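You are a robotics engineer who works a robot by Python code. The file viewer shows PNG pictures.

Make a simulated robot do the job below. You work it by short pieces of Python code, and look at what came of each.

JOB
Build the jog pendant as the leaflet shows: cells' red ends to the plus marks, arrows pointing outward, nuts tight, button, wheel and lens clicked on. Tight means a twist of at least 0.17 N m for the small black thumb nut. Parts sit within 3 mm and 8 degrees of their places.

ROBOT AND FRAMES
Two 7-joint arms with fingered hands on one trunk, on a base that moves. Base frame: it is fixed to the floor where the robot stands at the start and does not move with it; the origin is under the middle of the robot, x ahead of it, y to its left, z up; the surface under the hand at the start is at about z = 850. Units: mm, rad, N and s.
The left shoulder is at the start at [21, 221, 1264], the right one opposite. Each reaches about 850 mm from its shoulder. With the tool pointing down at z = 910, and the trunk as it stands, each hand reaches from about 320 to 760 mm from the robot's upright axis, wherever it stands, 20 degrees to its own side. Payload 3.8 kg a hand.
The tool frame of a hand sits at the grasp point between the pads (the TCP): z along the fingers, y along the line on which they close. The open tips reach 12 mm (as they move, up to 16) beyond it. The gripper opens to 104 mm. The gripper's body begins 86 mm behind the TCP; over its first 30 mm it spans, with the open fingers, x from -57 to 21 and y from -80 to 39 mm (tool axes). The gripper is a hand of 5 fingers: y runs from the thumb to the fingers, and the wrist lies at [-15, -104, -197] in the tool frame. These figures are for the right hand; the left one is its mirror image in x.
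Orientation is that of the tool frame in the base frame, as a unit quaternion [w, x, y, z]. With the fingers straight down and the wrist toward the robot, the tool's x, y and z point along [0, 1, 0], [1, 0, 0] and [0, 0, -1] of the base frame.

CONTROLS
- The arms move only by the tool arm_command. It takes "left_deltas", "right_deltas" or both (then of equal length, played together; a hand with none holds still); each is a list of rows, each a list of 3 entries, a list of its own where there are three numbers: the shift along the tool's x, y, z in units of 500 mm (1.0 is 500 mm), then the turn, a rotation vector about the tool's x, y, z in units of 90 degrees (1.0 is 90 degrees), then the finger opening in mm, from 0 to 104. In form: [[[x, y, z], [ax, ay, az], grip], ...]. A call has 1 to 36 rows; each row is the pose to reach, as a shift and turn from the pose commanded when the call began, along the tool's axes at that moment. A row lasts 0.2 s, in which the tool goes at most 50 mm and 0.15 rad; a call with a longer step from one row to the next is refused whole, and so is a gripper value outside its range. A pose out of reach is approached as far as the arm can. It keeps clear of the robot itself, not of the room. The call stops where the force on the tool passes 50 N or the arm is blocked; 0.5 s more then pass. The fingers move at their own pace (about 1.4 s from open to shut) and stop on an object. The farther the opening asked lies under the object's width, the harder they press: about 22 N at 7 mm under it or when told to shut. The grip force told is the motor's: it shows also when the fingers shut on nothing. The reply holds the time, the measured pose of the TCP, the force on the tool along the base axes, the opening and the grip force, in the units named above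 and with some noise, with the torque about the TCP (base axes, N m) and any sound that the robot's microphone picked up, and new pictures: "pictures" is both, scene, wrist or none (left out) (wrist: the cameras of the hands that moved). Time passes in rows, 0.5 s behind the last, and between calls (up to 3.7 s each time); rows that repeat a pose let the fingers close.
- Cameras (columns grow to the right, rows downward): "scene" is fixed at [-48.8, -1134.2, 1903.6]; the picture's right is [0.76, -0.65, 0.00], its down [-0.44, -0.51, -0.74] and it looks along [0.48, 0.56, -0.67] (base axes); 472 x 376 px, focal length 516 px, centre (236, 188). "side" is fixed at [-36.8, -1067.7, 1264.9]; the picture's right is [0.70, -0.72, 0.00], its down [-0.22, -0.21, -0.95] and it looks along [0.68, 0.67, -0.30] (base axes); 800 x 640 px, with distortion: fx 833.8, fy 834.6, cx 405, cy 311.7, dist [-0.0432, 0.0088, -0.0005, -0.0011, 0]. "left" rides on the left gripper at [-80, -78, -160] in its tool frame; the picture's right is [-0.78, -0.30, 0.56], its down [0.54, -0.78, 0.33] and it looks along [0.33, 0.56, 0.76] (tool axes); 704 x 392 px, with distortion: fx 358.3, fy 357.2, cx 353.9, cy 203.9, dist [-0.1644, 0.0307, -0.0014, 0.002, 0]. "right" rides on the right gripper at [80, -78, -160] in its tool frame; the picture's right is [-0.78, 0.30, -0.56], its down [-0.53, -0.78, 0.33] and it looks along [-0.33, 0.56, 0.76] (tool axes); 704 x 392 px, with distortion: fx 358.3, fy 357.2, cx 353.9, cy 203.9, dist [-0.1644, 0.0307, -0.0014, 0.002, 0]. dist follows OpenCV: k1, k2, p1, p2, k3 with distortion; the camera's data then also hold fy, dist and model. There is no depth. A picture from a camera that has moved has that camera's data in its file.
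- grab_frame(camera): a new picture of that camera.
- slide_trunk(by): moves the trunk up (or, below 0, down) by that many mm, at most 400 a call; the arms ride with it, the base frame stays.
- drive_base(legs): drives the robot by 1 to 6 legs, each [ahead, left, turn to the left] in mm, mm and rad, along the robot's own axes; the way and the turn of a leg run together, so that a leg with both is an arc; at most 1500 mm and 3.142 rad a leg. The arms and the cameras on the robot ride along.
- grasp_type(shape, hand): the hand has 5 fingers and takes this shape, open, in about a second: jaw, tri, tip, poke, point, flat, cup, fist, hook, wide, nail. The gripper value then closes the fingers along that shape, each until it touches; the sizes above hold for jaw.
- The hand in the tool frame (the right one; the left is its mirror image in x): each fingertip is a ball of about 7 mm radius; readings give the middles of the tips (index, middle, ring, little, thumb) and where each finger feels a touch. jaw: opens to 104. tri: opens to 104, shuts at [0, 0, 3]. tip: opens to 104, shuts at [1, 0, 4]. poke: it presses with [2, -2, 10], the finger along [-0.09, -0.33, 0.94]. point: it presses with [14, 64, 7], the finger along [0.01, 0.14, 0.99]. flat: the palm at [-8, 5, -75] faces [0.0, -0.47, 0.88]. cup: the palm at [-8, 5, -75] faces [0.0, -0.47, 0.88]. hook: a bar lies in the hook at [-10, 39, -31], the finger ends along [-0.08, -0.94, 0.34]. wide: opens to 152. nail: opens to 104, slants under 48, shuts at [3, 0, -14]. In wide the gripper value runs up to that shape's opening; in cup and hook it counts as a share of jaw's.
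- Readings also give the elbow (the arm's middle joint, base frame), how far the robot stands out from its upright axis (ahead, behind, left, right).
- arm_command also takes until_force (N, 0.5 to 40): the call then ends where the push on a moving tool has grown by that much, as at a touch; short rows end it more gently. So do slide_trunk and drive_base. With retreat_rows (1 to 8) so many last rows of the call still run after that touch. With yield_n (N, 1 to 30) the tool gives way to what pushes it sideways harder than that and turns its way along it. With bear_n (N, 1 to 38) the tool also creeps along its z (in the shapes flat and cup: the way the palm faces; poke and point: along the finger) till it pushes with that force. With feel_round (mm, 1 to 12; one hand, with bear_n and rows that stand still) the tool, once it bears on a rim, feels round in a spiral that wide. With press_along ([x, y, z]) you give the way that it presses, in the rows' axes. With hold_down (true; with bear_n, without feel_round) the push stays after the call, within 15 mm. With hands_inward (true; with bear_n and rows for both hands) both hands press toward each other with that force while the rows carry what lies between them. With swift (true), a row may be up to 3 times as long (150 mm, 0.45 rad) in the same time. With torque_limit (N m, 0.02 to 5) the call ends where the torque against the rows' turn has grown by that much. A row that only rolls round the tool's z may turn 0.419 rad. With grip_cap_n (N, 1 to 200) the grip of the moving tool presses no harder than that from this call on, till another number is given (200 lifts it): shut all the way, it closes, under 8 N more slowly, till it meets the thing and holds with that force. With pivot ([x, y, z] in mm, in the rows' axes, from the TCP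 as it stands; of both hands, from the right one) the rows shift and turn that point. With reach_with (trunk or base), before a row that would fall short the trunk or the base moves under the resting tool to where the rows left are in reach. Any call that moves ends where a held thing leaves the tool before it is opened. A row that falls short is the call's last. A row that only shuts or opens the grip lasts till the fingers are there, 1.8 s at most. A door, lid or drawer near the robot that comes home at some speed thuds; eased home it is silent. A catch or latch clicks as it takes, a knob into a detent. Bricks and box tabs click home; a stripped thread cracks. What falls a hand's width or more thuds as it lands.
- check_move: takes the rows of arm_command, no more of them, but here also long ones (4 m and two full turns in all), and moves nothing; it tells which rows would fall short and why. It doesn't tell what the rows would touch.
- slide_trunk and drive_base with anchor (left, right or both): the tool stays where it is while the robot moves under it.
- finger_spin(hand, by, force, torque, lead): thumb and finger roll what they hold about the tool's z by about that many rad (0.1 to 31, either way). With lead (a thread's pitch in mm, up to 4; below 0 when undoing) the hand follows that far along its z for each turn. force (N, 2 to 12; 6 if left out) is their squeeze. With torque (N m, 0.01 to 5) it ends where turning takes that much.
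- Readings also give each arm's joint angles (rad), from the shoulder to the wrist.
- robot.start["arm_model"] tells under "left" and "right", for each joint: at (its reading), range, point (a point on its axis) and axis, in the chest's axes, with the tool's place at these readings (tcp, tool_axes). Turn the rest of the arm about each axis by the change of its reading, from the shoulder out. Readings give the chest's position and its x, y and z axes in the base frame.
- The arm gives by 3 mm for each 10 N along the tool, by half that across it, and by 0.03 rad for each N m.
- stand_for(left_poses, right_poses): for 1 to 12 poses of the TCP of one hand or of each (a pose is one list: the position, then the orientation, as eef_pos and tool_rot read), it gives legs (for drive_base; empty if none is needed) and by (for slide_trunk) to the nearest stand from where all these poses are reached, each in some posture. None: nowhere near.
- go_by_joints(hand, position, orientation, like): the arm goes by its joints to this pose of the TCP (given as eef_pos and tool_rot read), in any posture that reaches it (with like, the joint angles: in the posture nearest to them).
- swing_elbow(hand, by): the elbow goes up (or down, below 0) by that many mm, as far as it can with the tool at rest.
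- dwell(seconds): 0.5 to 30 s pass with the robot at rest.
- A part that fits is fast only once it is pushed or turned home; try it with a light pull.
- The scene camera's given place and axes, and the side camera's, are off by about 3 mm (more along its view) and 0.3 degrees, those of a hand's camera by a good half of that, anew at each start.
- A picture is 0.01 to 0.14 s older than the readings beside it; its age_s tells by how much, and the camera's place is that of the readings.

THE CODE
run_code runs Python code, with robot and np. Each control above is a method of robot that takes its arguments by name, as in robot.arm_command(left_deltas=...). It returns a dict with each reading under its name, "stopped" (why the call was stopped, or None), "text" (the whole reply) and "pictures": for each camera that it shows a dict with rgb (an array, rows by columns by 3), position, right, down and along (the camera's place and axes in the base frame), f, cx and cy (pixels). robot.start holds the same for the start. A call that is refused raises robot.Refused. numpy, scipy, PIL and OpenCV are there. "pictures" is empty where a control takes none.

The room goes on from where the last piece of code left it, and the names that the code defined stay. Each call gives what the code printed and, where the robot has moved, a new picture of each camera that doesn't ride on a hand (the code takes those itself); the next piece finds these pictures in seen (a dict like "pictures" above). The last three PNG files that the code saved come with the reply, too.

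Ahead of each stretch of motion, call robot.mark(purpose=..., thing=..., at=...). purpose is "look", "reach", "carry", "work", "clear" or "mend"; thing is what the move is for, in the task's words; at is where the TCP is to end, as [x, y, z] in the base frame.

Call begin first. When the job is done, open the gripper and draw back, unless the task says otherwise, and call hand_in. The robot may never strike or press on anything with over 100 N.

Request:
begin()

```text
The code runs in /workdir/runs/start0.
time_s: 0.0
left_eef_pos: [528.4, 37.4, 1160.3]
left_tool_rot: [0.0, 0.706, 0.708, 0.0]
left_force: [0.2, 0.5, 0.4]
left_ft_torque: [-0.02, -0.03, -0.01]
left_grip_width: 103.5
left_grip_force: 0.1
left_shape: jaw
left_fingertips: [[-6.0, 58.6, 2.8], [11.5, 58.7, 4.0], [28.2, 60.0, 0.1], [43.0, 57.4, -19.4], [-0.5, -58.8, 1.8]]
left_joint angles: [0.969, 0.003, -0.496, 1.742, 0.148, -1.988, 0.539]
left_elbow: [273.4, 211.5, 1110.5]
right_eef_pos: [379.9, -353.1, 1116.8]
right_tool_rot: [0.0, 0.707, 0.707, 0.001]
right_force: [0.0, 0.0, 0.3]
right_ft_torque: [0.01, 0.0, -0.03]
right_grip_width: 103.4
right_grip_force: 0.0
right_shape: jaw
right_fingertips: [[5.5, 57.6, 3.5], [-11.6, 58.8, 4.2], [-27.4, 59.0, -0.8], [-43.4, 56.9, -19.1], [-0.7, -58.7, 2.6]]
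right_joint angles: [0.585, 2.082, -0.546, 2.344, 1.532, -0.763, 0.67]
right_elbow: [-23.5, -482.9, 1389.4]
trunk travel left (down, up): [-336.0, 120.0]
robot x, y, heading: [-4.0, 1.2, 0.007]
stands out: [603.0, 316.0, 300.0, 560.0]
chest position: [-19.5, 0.4, 1264.8]
chest axes: [[0.9992, 0.0, -0.0398], [0.0, 1.0, 0.0001], [0.0398, -0.0001, 0.9992]]
at 0 s; pictures: scene, side
```

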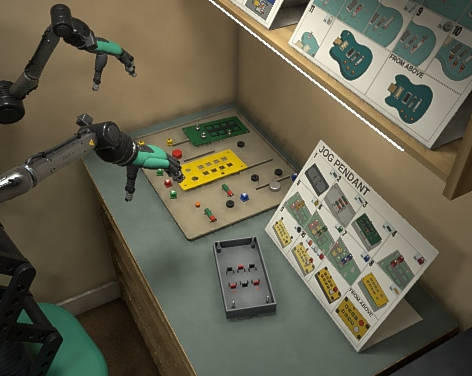

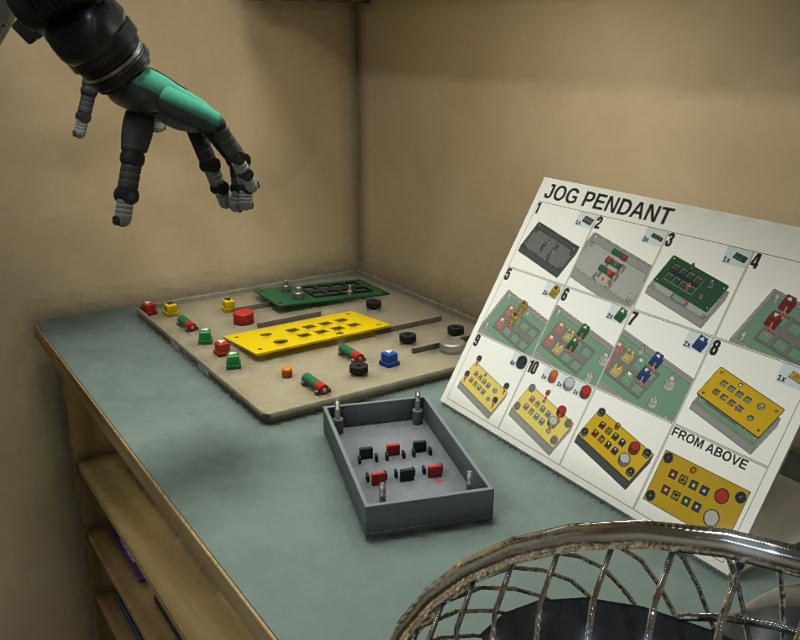

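```python
import numpy as np, cv2, time, json
from PIL import Image
print(robot.start.keys())
for k,v in robot.start.items():
    if k not in ('pictures','text'): print(k, v)
P={}
for c in ['scene','side','left','right']:
    r=robot.grab_frame(camera=c)
    print(r.keys())
    p=r['pictures'][c] if 'pictures' in r else r
    print({k:v for k,v in p.items() if k!='rgb'})
    P[c]=p
    Image.fromarray(p['rgb']).save(f'{c}0.png')
```

```text
dict_keys(['stopped', 'text', 'time_s', 'left_eef_pos', 'left_tool_rot', 'left_force', 'left_ft_torque', 'left_grip_width', 'left_grip_force', 'left_shape', 'left_fingertips', 'left_joint angles', 'left_elbow', 'right_eef_pos', 'right_tool_rot', 'right_force', 'right_ft_torque', 'right_grip_width', 'right_grip_force', 'right_shape', 'right_fingertips', 'right_joint angles', 'right_elbow', 'trunk travel left (down, up)', 'robot x, y, heading', 'stands out', 'chest position', 'chest axes', 'pictures', 'arm_model'])
stopped None
time_s 0.0
left_eef_pos [528.4, 37.4, 1160.3]
left_tool_rot [0.0, 0.706, 0.708, 0.0]
left_force [0.2, 0.5, 0.4]
left_ft_torque [-0.02, -0.03, -0.01]
left_grip_width 103.5
left_grip_force 0.1
left_shape jaw
left_fingertips [[-6.0, 58.6, 2.8], [11.5, 58.7, 4.0], [28.2, 60.0, 0.1], [43.0, 57.4, -19.4], [-0.5, -58.8, 1.8]]
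left_joint angles [0.969, 0.003, -0.496, 1.742, 0.148, -1.988, 0.539]
left_elbow [273.4, 211.5, 1110.5]
right_eef_pos [379.9, -353.1, 1116.8]
right_tool_rot [0.0, 0.707, 0.707, 0.001]
right_force [0.0, 0.0, 0.3]
right_ft_torque [0.01, 0.0, -0.03]
right_grip_width 103.4
right_grip_force 0.0
right_shape jaw
right_fingertips [[5.5, 57.6, 3.5], [-11.6, 58.8, 4.2], [-27.4, 59.0, -0.8], [-43.4, 56.9, -19.1], [-0.7, -58.7, 2.6]]
right_joint angles [0.585, 2.082, -0.546, 2.344, 1.532, -0.763, 0.67]
right_elbow [-23.5, -482.9, 1389.4]
trunk travel left (down, up) [-336.0, 120.0]
robot x, y, heading [-4.0, 1.2, 0.007]
stands out [603.0, 316.0, 300.0, 560.0]
chest position [-19.5, 0.4, 1264.8]
chest axes [[0.9992, 0.0, -0.0398], [0.0, 1.0, 0.0001], [0.0398, -0.0001, 0.9992]]
arm_model {'left': {'at': [0.96848, 0.00401, -0.49585, 1.74271, 0.14835, -1.98776, 0.53913], 'range': [[-1.15192, 2.96706], [-0.40143, 2.56563], [-2.56563, 2.56563], [0.03491, 2.51327], [-2.86234, 2.86234], [-2.00713, 2.00713], [-3.00197, 3.00197]], 'point': [[39.8, 152.2, 0.2], [39.8, 221.2, 0.2], [112.0, 221.6, -49.4], [295.2, 208.3, -143.8], [358.7, 156.8, -71.6], [437.1, 52.1, 109.1], [471.9, 52.2, 66.5]], 'axis': [[0.0, -1.0, 0.0001], [0.5664, 0.0001, 0.8241], [-0.8241, -0.004, 0.5664], [-0.2665, -0.8796, -0.3941], [-0.3515, 0.4694, -0.81], [-0.3963, -0.8585, -0.3255], [-0.6332, -0.0012, 0.774]], 'slides': [False, False, False, False, False, False, False], 'tcp': [549.3, 37.3, -83.9], 'tool_axes': [[-0.0012, 1.0, 0.0006], [0.9992, 0.0012, 0.0399], [0.0398, 0.0006, -0.9992]]}, 'right': {'at': [0.58486, 2.08148, -0.54542, 2.34433, 1.5317, -0.76201, 0.66933], 'range': [[-1.15192, 2.96706], [-0.40143, 2.56563], [-2.56563, 2.56563], [0.03491, 2.51327], [-2.86234, 2.86234], [-2.00713, 2.00713], [-3.00197, 3.00197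]], 'point': [[39.8, -152.0, 0.3], [39.8, -221.0, 0.3], [16.1, -297.4, 36.0], [-10.5, -483.2, 122.1], [95.7, -462.0, 109.9], [291.4, -366.5, 61.5], [326.2, -366.5, 18.9]], 'axis': [[0.0, -1.0, 0.0001], [-0.8337, -0.0001, -0.5522], [-0.2699, -0.8724, 0.4075], [0.0207, 0.4179, 0.9083], [0.8773, 0.4282, -0.217], [0.48, -0.7844, 0.3929], [0.6333, -0.0001, -0.7739]], 'slides': [False, False, False, False, False, False, False], 'tcp': [403.6, -351.5, -131.4], 'tool_axes': [[0.0003, 1.0, 0.0], [0.9992, -0.0003, 0.04], [0.04, 0.0, -0.9992]]}}
dict_keys(['stopped', 'text', 'taken', 'pictures'])
{'position': array([  -48.8, -1134.2,  1903.6]), 'right': array([ 0.7558, -0.6548,  0.    ]), 'down': array([-0.4403, -0.5082, -0.7402]), 'along': array([ 0.4846,  0.5594, -0.6724]), 'f': 516.5, 'cx': 236.0, 'cy': 188.0, 'age_s': 0.07}
dict_keys(['stopped', 'text', 'taken', 'pictures'])
{'position': array([  -36.8, -1067.7,  1264.9]), 'right': array([ 0.6986, -0.7156,  0.    ]), 'down': array([-0.2171, -0.2119, -0.9529]), 'along': array([ 0.6818,  0.6656, -0.3033]), 'f': 833.8, 'cx': 405.0, 'cy': 311.7, 'fy': 834.6, 'dist': array([-0.0432,  0.0088, -0.0005, -0.0011,  0.    ]), 'model': 'radial', 'age_s': 0.093}
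dict_keys(['stopped', 'text', 'taken', 'pictures'])
{'position': array([ 449.7,  -42. , 1319.6]), 'right': array([-0.296 , -0.7754, -0.5578]), 'down': array([-0.7768,  0.5352, -0.3319]), 'along': array([ 0.5559,  0.335 , -0.7607]), 'f': 358.3, 'cx': 353.9, 'cy': 203.9, 'fy': 357.2, 'dist': array([-0.1644,  0.0307, -0.0014,  0.002 ,  0.    ]), 'model': 'radial', 'age_s': 0.056}
dict_keys(['stopped', 'text', 'taken', 'pictures'])
{'position': array([ 301.9, -272. , 1277.3]), 'right': array([ 0.2948, -0.7773,  0.5558]), 'down': array([-0.7783, -0.5328, -0.3324]), 'along': array([ 0.5545, -0.3346, -0.762 ]), 'f': 358.3, 'cx': 353.9, 'cy': 203.9, 'fy': 357.2, 'dist': array([-0.1644,  0.0307, -0.0014,  0.002 ,  0.    ]), 'model': 'radial', 'age_s': 0.049}
at 0 s; pictures: side0.png, left0.png, right0.png
```

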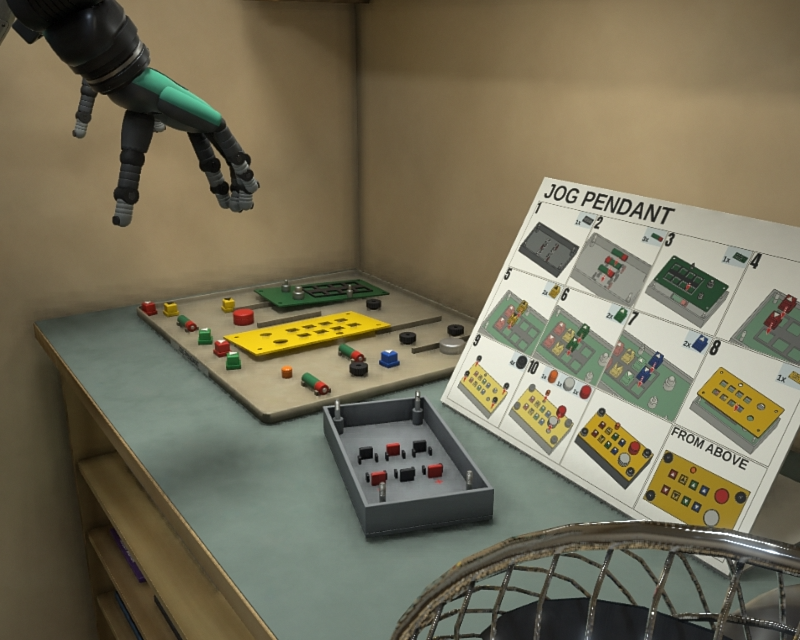

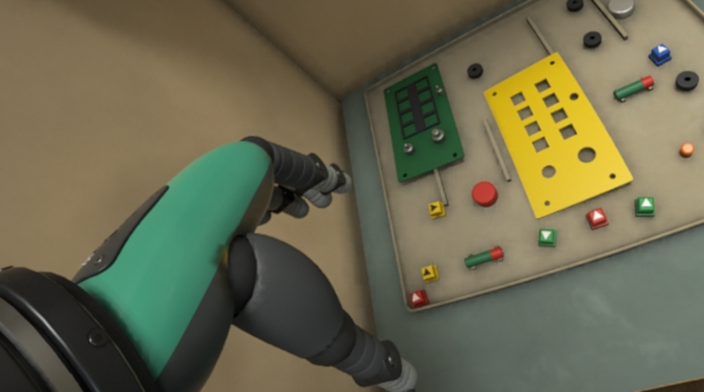

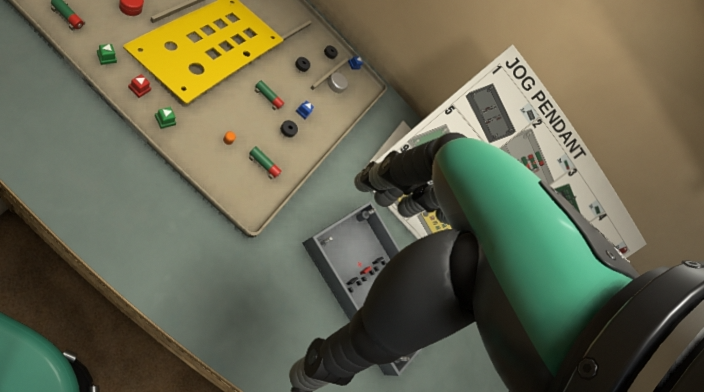

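```python
def avg(c,n=8):
    ims=[];p=None
    for i in range(n):
        p=robot.grab_frame(camera=c)['pictures'][c]
        ims.append(p['rgb'].astype(np.float32))
    p=dict(p); p['f32']=np.mean(ims,0); p['rgb']=np.clip(p['f32']+.5,0,255).astype(np.uint8)
    return p
def crop(p,x0,y0,x1,y1,s,name,grid=0):
    im=p['rgb'] if isinstance(p,dict) else p
    c=cv2.resize(im[y0:y1,x0:x1],None,fx=s,fy=s,interpolation=cv2.INTER_CUBIC)
    if grid:
        c=c.copy()
        for x in range((x0//grid+1)*grid,x1,grid):
            X=int((x-x0+.5)*s); cv2.line(c,(X,0),(X,8),(255,255,0),1); cv2.putText(c,str(x),(X-12,20),0,.4,(255,255,0),1)
        for y in range((y0//grid+1)*grid,y1,grid):
            Y=int((y-y0+.5)*s); cv2.line(c,(0,Y),(8,Y),(255,255,0),1); cv2.putText(c,str(y),(10,Y+4),0,.4,(255,255,0),1)
    Image.fromarray(c).save(name); return c
S0=avg('side',12); L0=avg('left',8); R0=avg('right',8); C0=avg('scene',8)
crop(S0,440,170,660,400,5,'a.png'); crop(S0,600,200,800,440,5,'b.png'); crop(S0,440,340,800,550,4,'c.png')
print(robot.grab_frame(camera='side')['text'])
```

```text
taken
at 0 s; pictures: a.png, b.png, c.png
```

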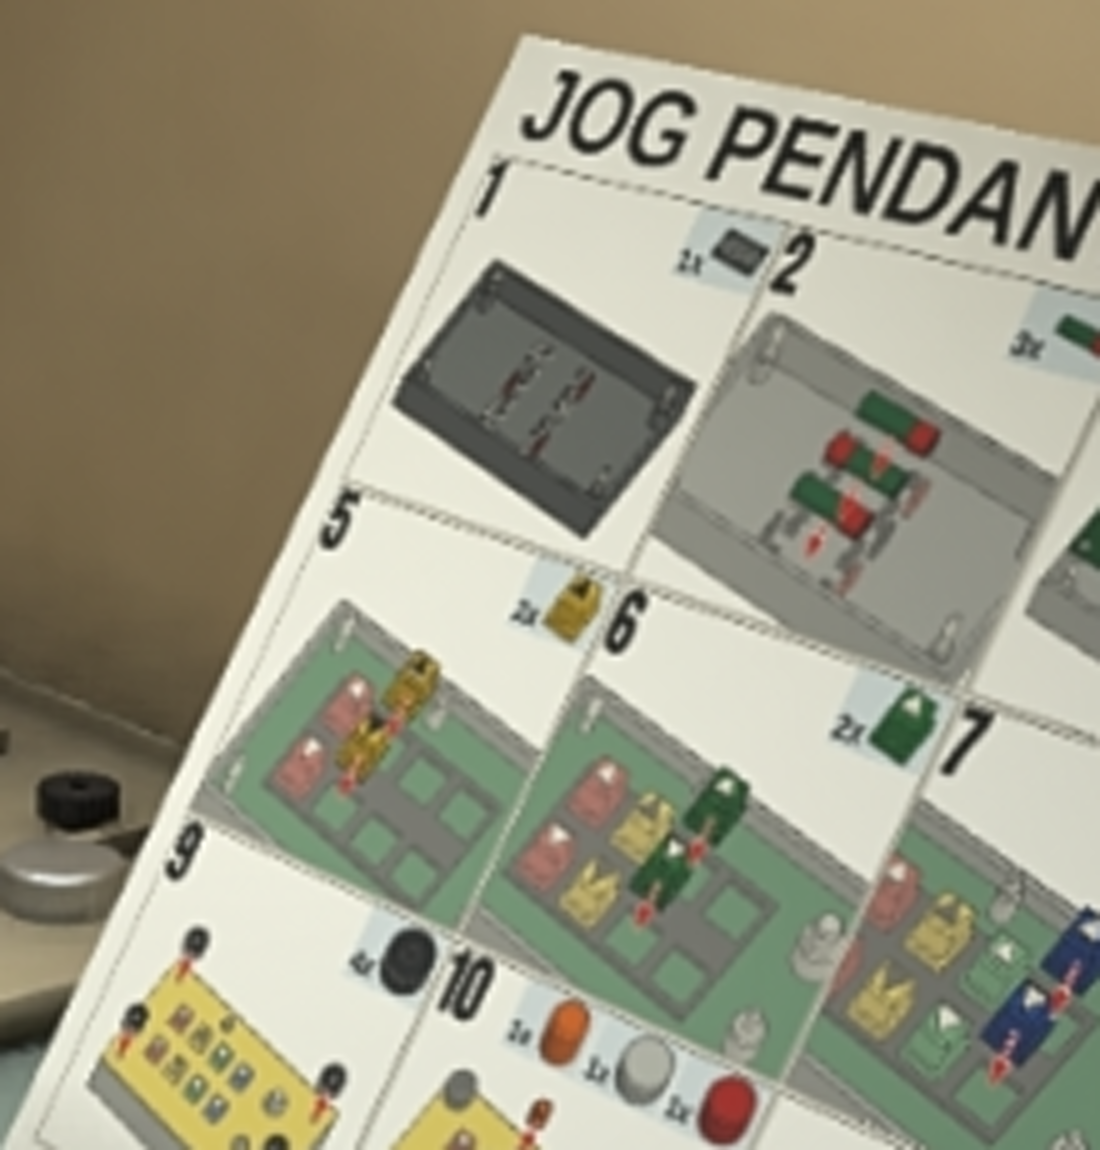

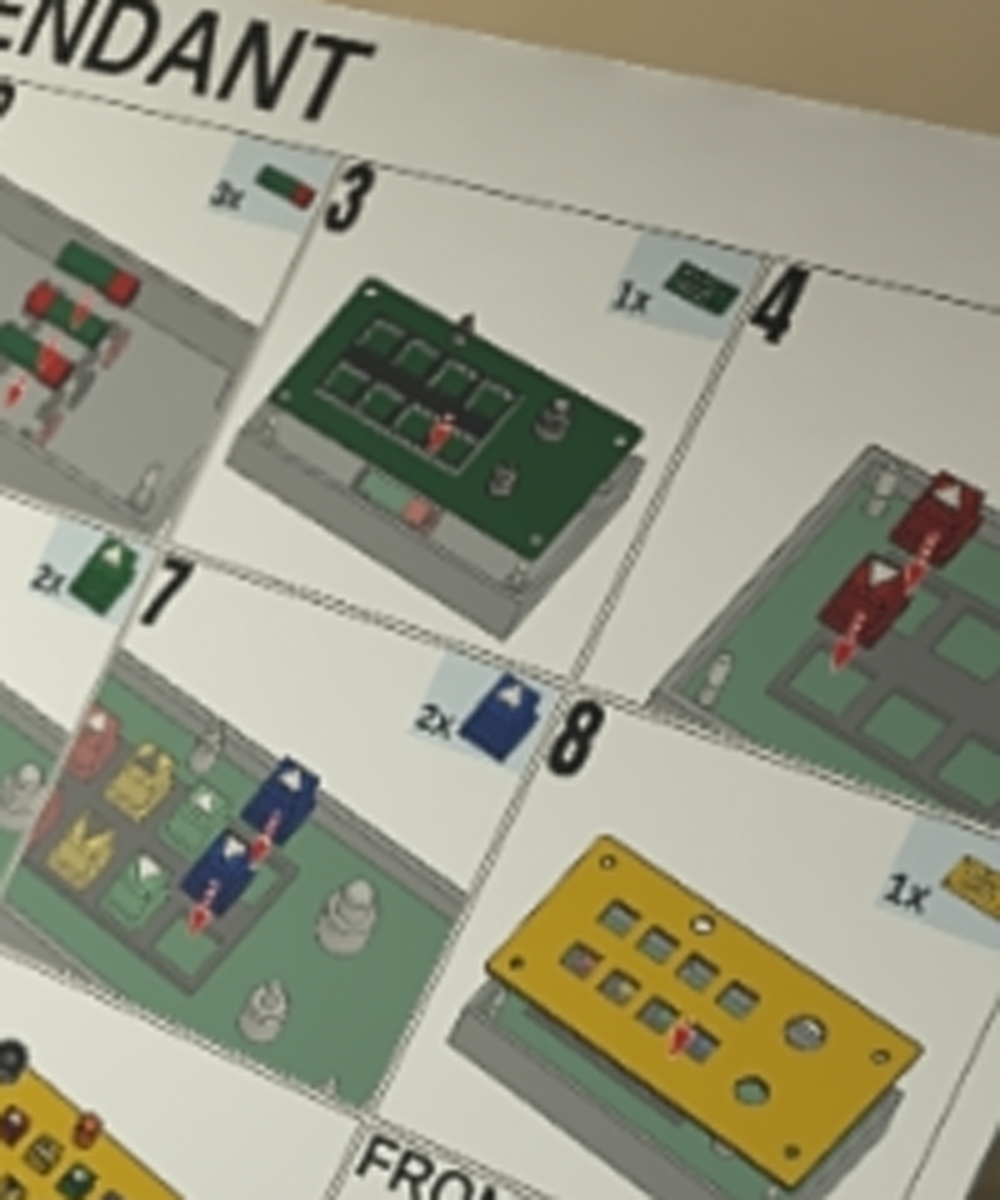

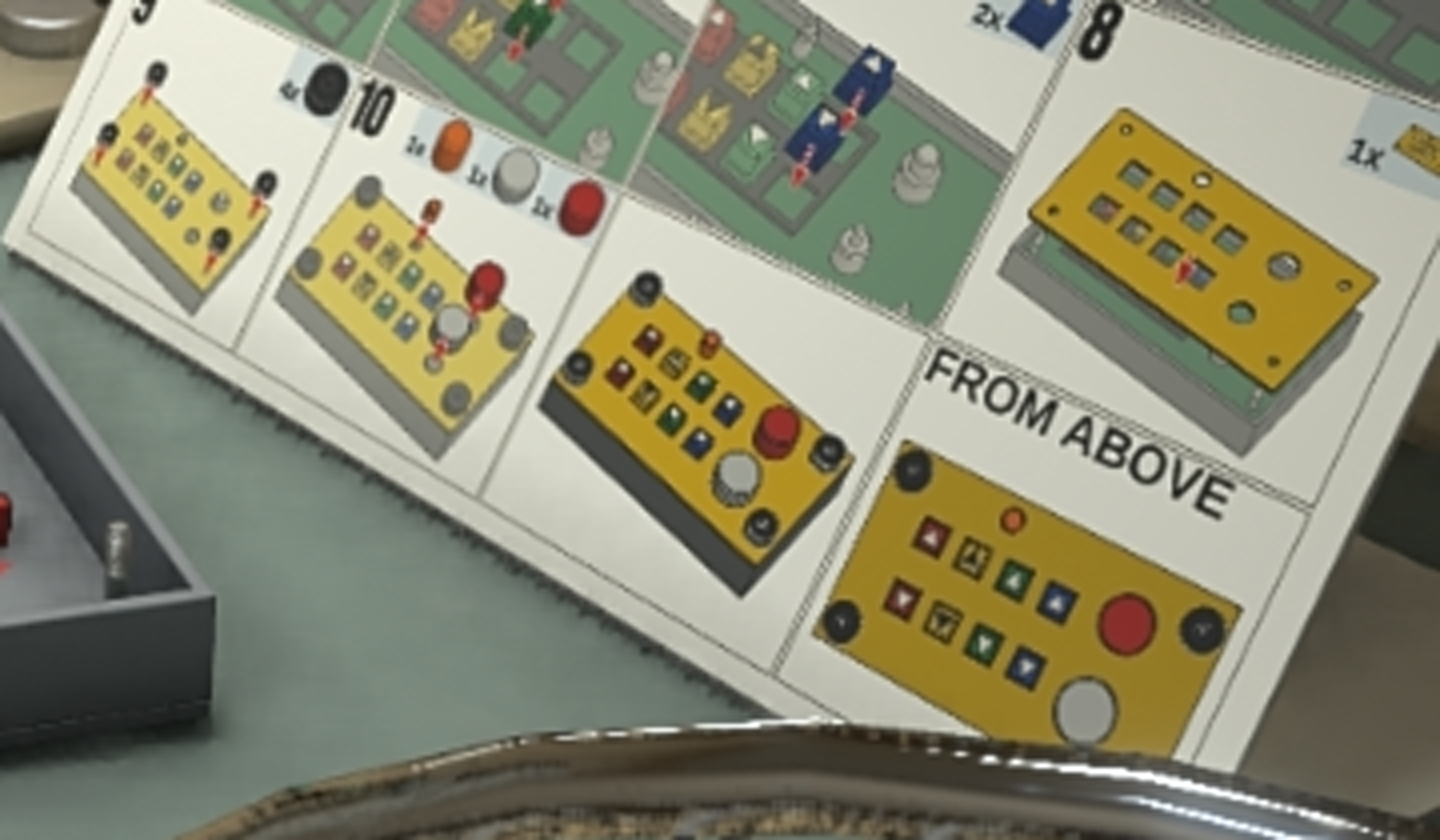

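```python
def camR(p): return np.array([p['right'],p['down'],p['along']],float)
def camK(p): return np.array([[p['f'],0,p['cx']],[0,p.get('fy',p['f']),p['cy']],[0,0,1.]])
def camD(p): return np.array(p.get('dist',np.zeros(5)),float)
def proj(p,X):
    X=np.asarray(X,float); sh=X.shape[:-1]
    Q=(X.reshape(-1,3)-p['position'])@camR(p).T
    x=Q[:,0]/Q[:,2]; y=Q[:,1]/Q[:,2]
    k1,k2,p1,p2,k3=camD(p); r2=x*x+y*y
    rad=1+k1*r2+k2*r2**2+k3*r2**3
    xd=x*rad+2*p1*x*y+p2*(r2+2*x*x); yd=y*rad+p1*(r2+2*y*y)+2*p2*x*y
    uv=np.stack([p['f']*xd+p['cx'],p.get('fy',p['f'])*yd+p['cy']],-1)
    uv[(Q[:,2]<=1)|(r2>4)]=-1e4
    return uv.reshape(sh+(2,))
def ray(p,uv):
    uv=np.asarray(uv,float).reshape(-1,1,2)
    n=cv2.undistortPointsIter(uv,camK(p),camD(p),None,None,(3,50,1e-10)).reshape(-1,2)
    d=np.c_[n,np.ones(len(n))]@camR(p)
    return d/np.linalg.norm(d,axis=1,keepdims=True)
def onz(p,uv,z):
    d=ray(p,uv); t=(z-p['position'][2])/d[:,2]
    X=p['position']+d*t[:,None]
    return X[0] if len(X)==1 else X
def tri(obs):
    A=np.zeros((3,3));b=np.zeros(3)
    for p,uv in obs:
        d=ray(p,uv)[0]; M=np.eye(3)-np.outer(d,d); A+=M; b+=M@p['position']
    X=np.linalg.solve(A,b)
    return X,[np.round(proj(p,X)-uv,1) for p,uv in obs]
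def ortho(p,x0,x1,y0,y1,z,s,name=None,grid=20):
    # picture: up = +x, left = +y
    H=int((x1-x0)*s);W=int((y1-y0)*s)
    xs=x1-(np.arange(H)+.5)/s; ys=y1-(np.arange(W)+.5)/s
    X=np.stack(np.broadcast_arrays(xs[:,None],ys[None,:],np.full((1,1),float(z))),-1)
    uv=proj(p,X).astype(np.float32)
    im=cv2.remap(p['rgb'],uv[...,0],uv[...,1],cv2.INTER_CUBIC)
    if grid:
        for x in range(int(np.ceil(x0/grid)*grid),int(x1),grid):
            Y=int((x1-x)*s); cv2.line(im,(0,Y),(8,Y),(255,255,0),1); cv2.putText(im,str(x),(10,Y+4),0,.35,(255,255,0),1)
        for y in range(int(np.ceil(y0/grid)*grid),int(y1),grid):
            Xp=int((y1-y)*s); cv2.line(im,(Xp,0),(Xp,8),(255,255,0),1); cv2.putText(im,str(y),(Xp-14,20),0,.35,(255,255,0),1)
    if name: Image.fromarray(im).save(name)
    return im
np.set_printoptions(precision=2,suppress=True,linewidth=150)
ortho(S0,250,900,-700,200,850,1.4,'a.png',50); ortho(R0,250,900,-700,200,850,1.4,'b.png',50); ortho(L0,250,900,-700,200,850,1.4,'c.png',50)
```

```text
at 0 s; pictures: a.png, b.png, c.png
```

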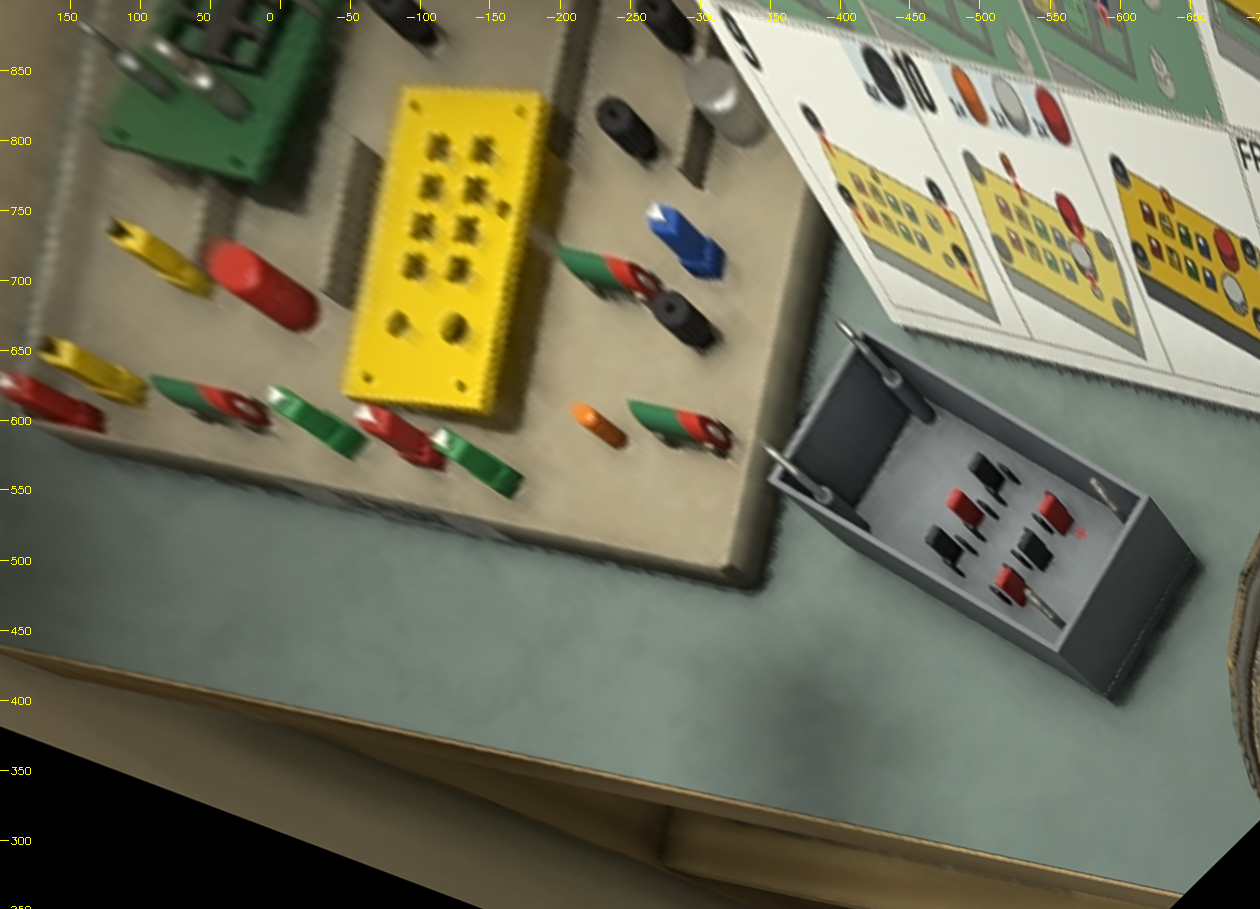

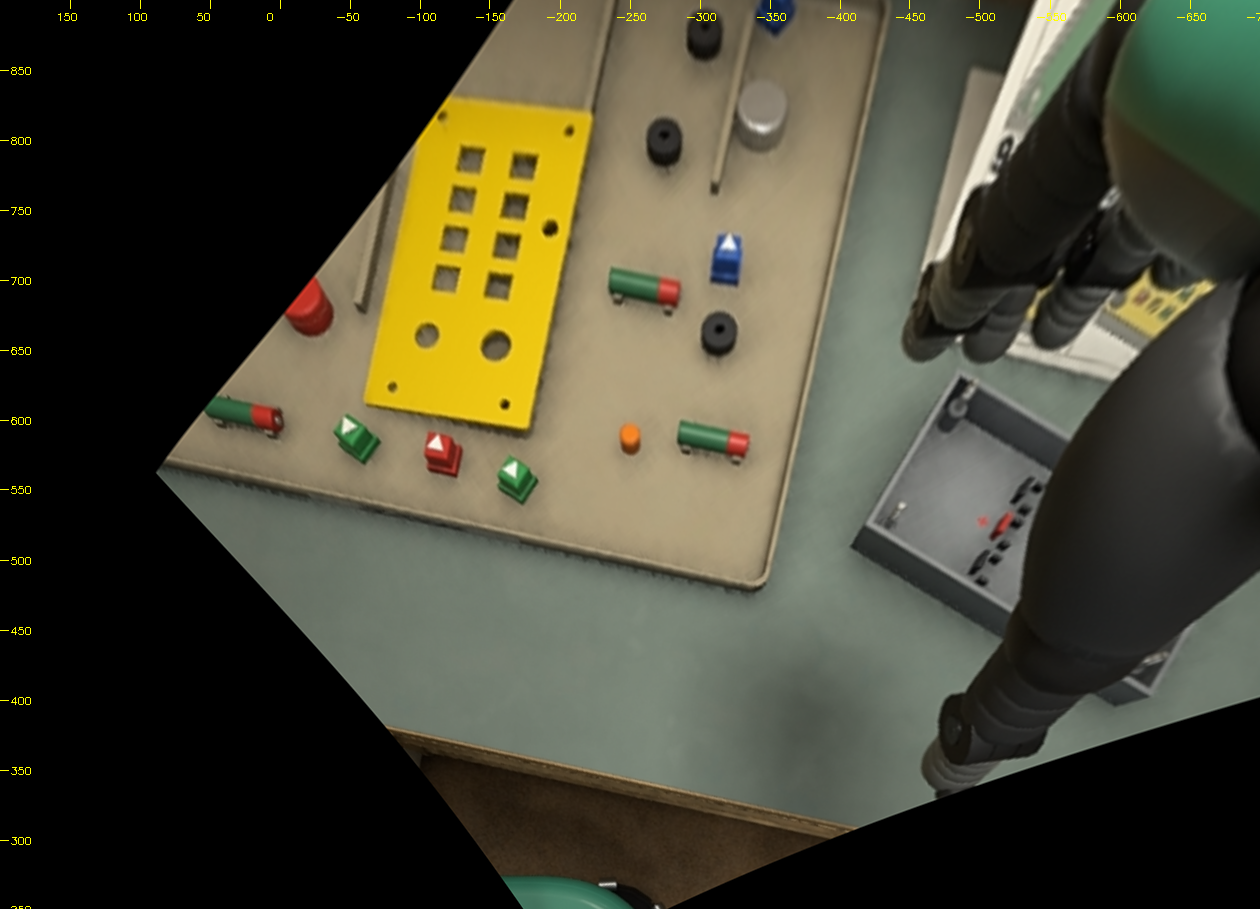

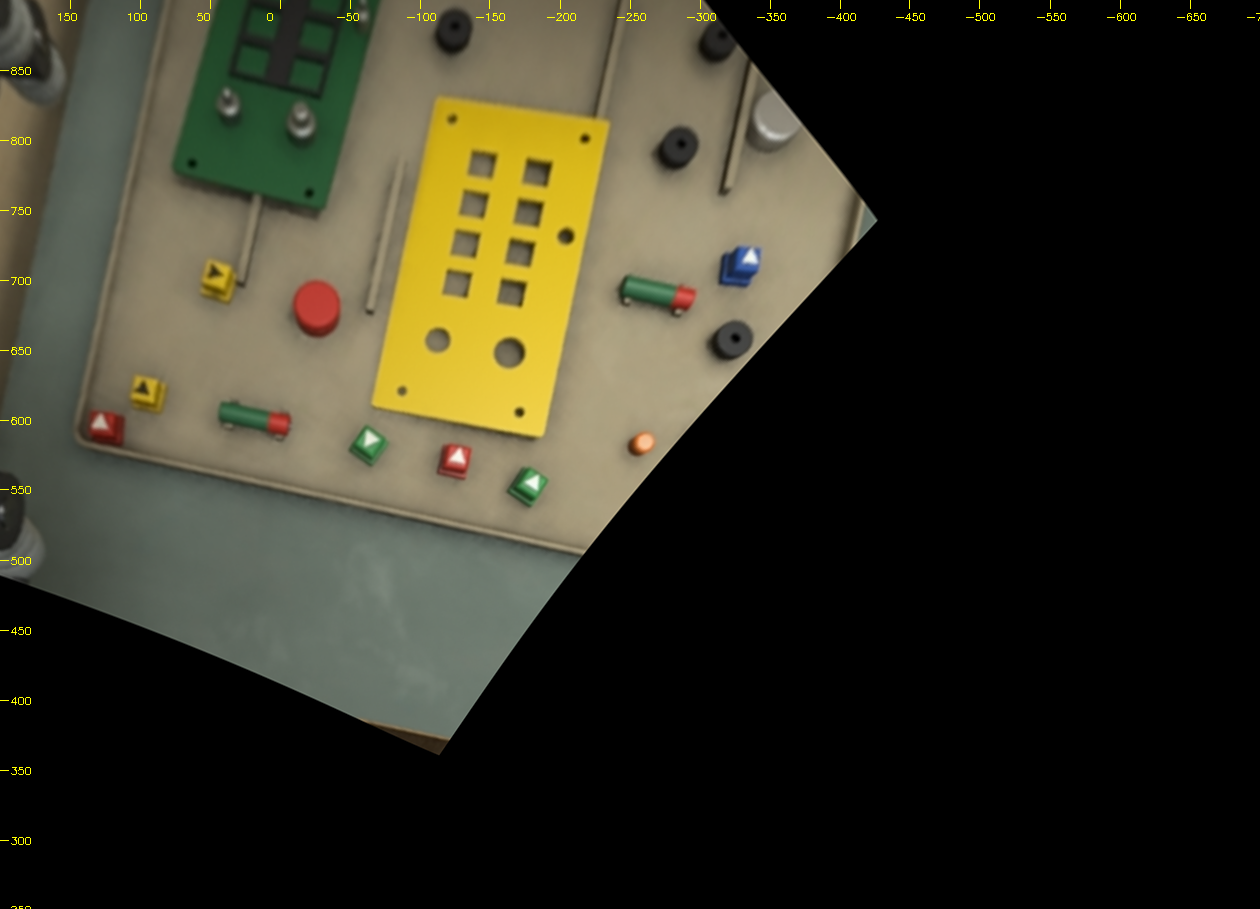

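```python
crop(S0,310,380,510,545,6,'a.png',10); crop(S0,130,265,310,385,7,'b.png',10); crop(S0,270,265,480,410,6,'c.png',10)
```

```text
at 0 s; pictures: a.png, b.png, c.png
```

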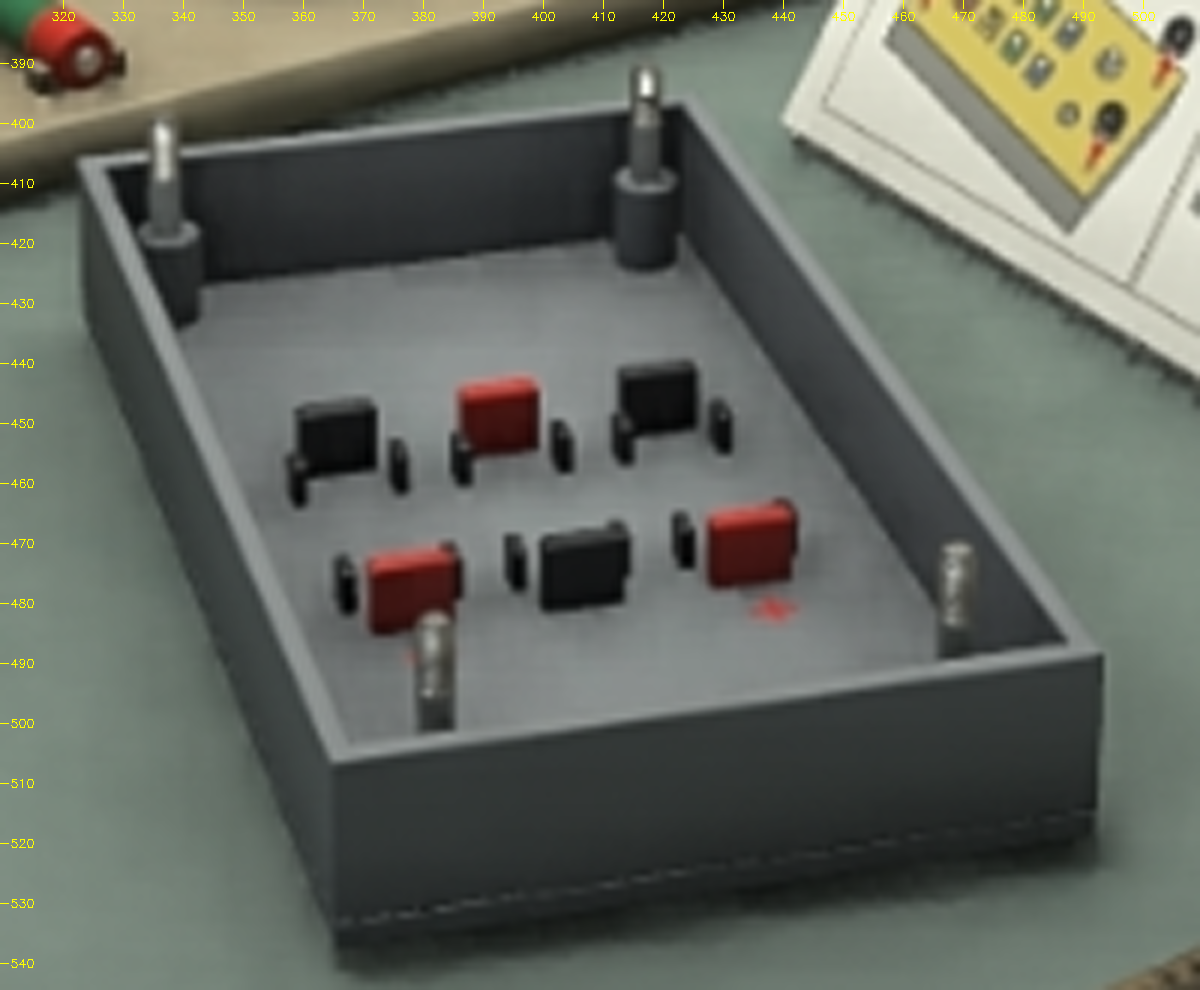

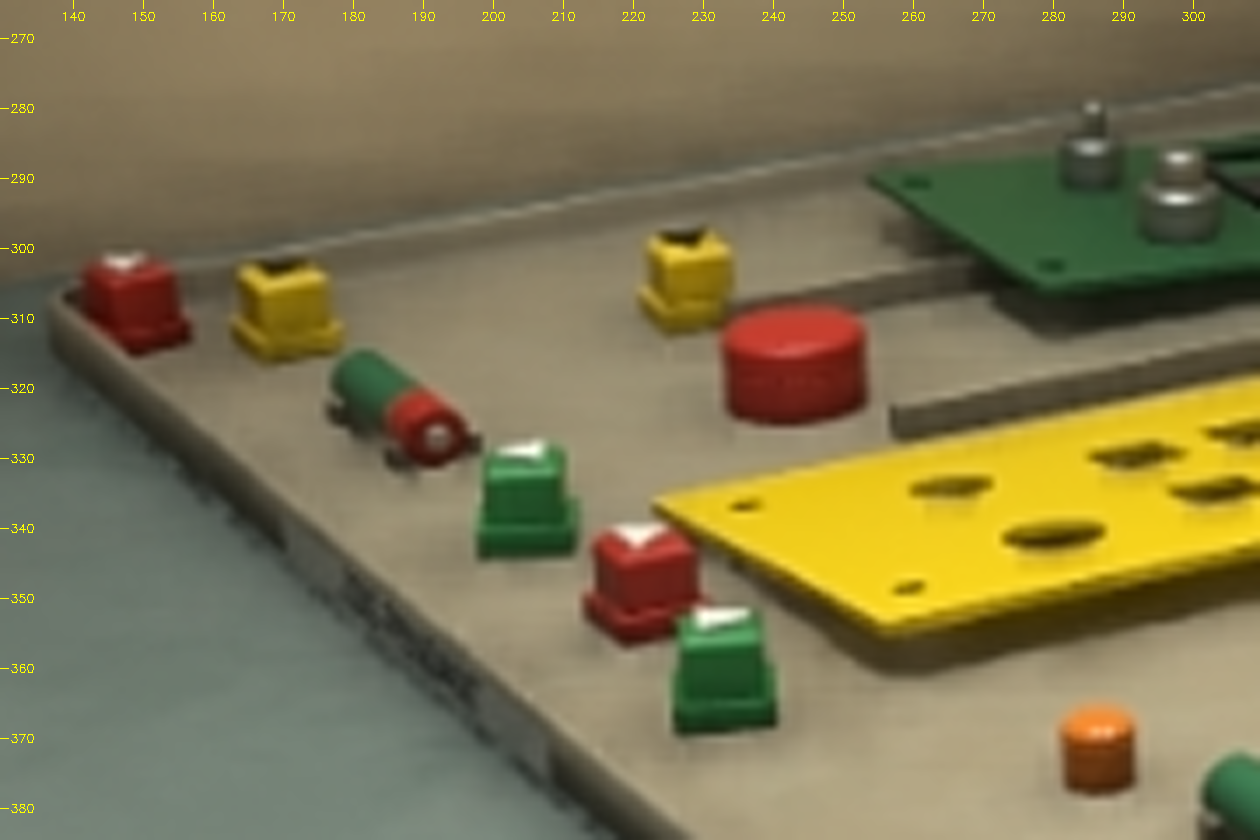

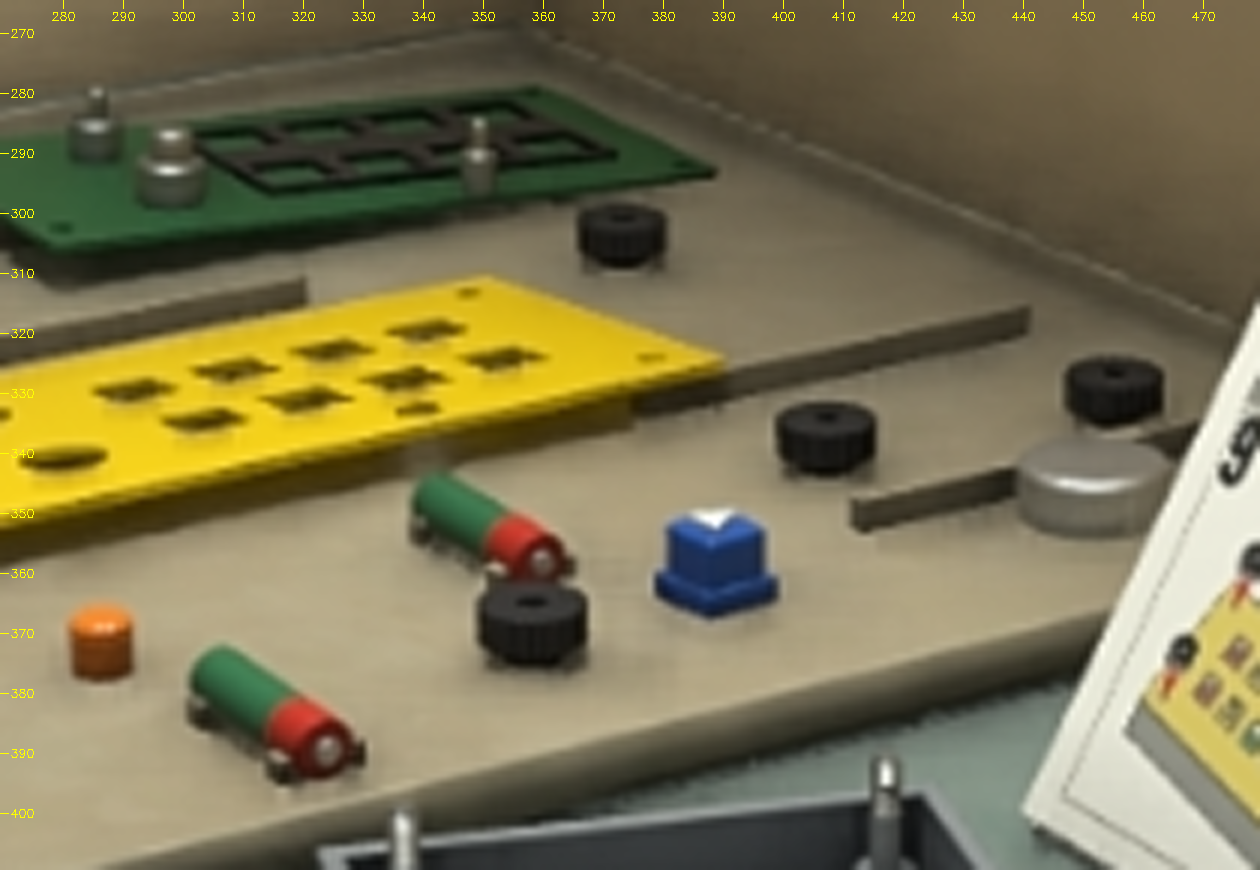

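```python
crop(L0,360,0,704,320,4,'a.png',20); crop(R0,30,0,400,260,4,'b.png',20); crop(C0,120,100,460,360,4,'c.png',20)
```

```text
at 0 s; pictures: a.png, b.png, c.png
```

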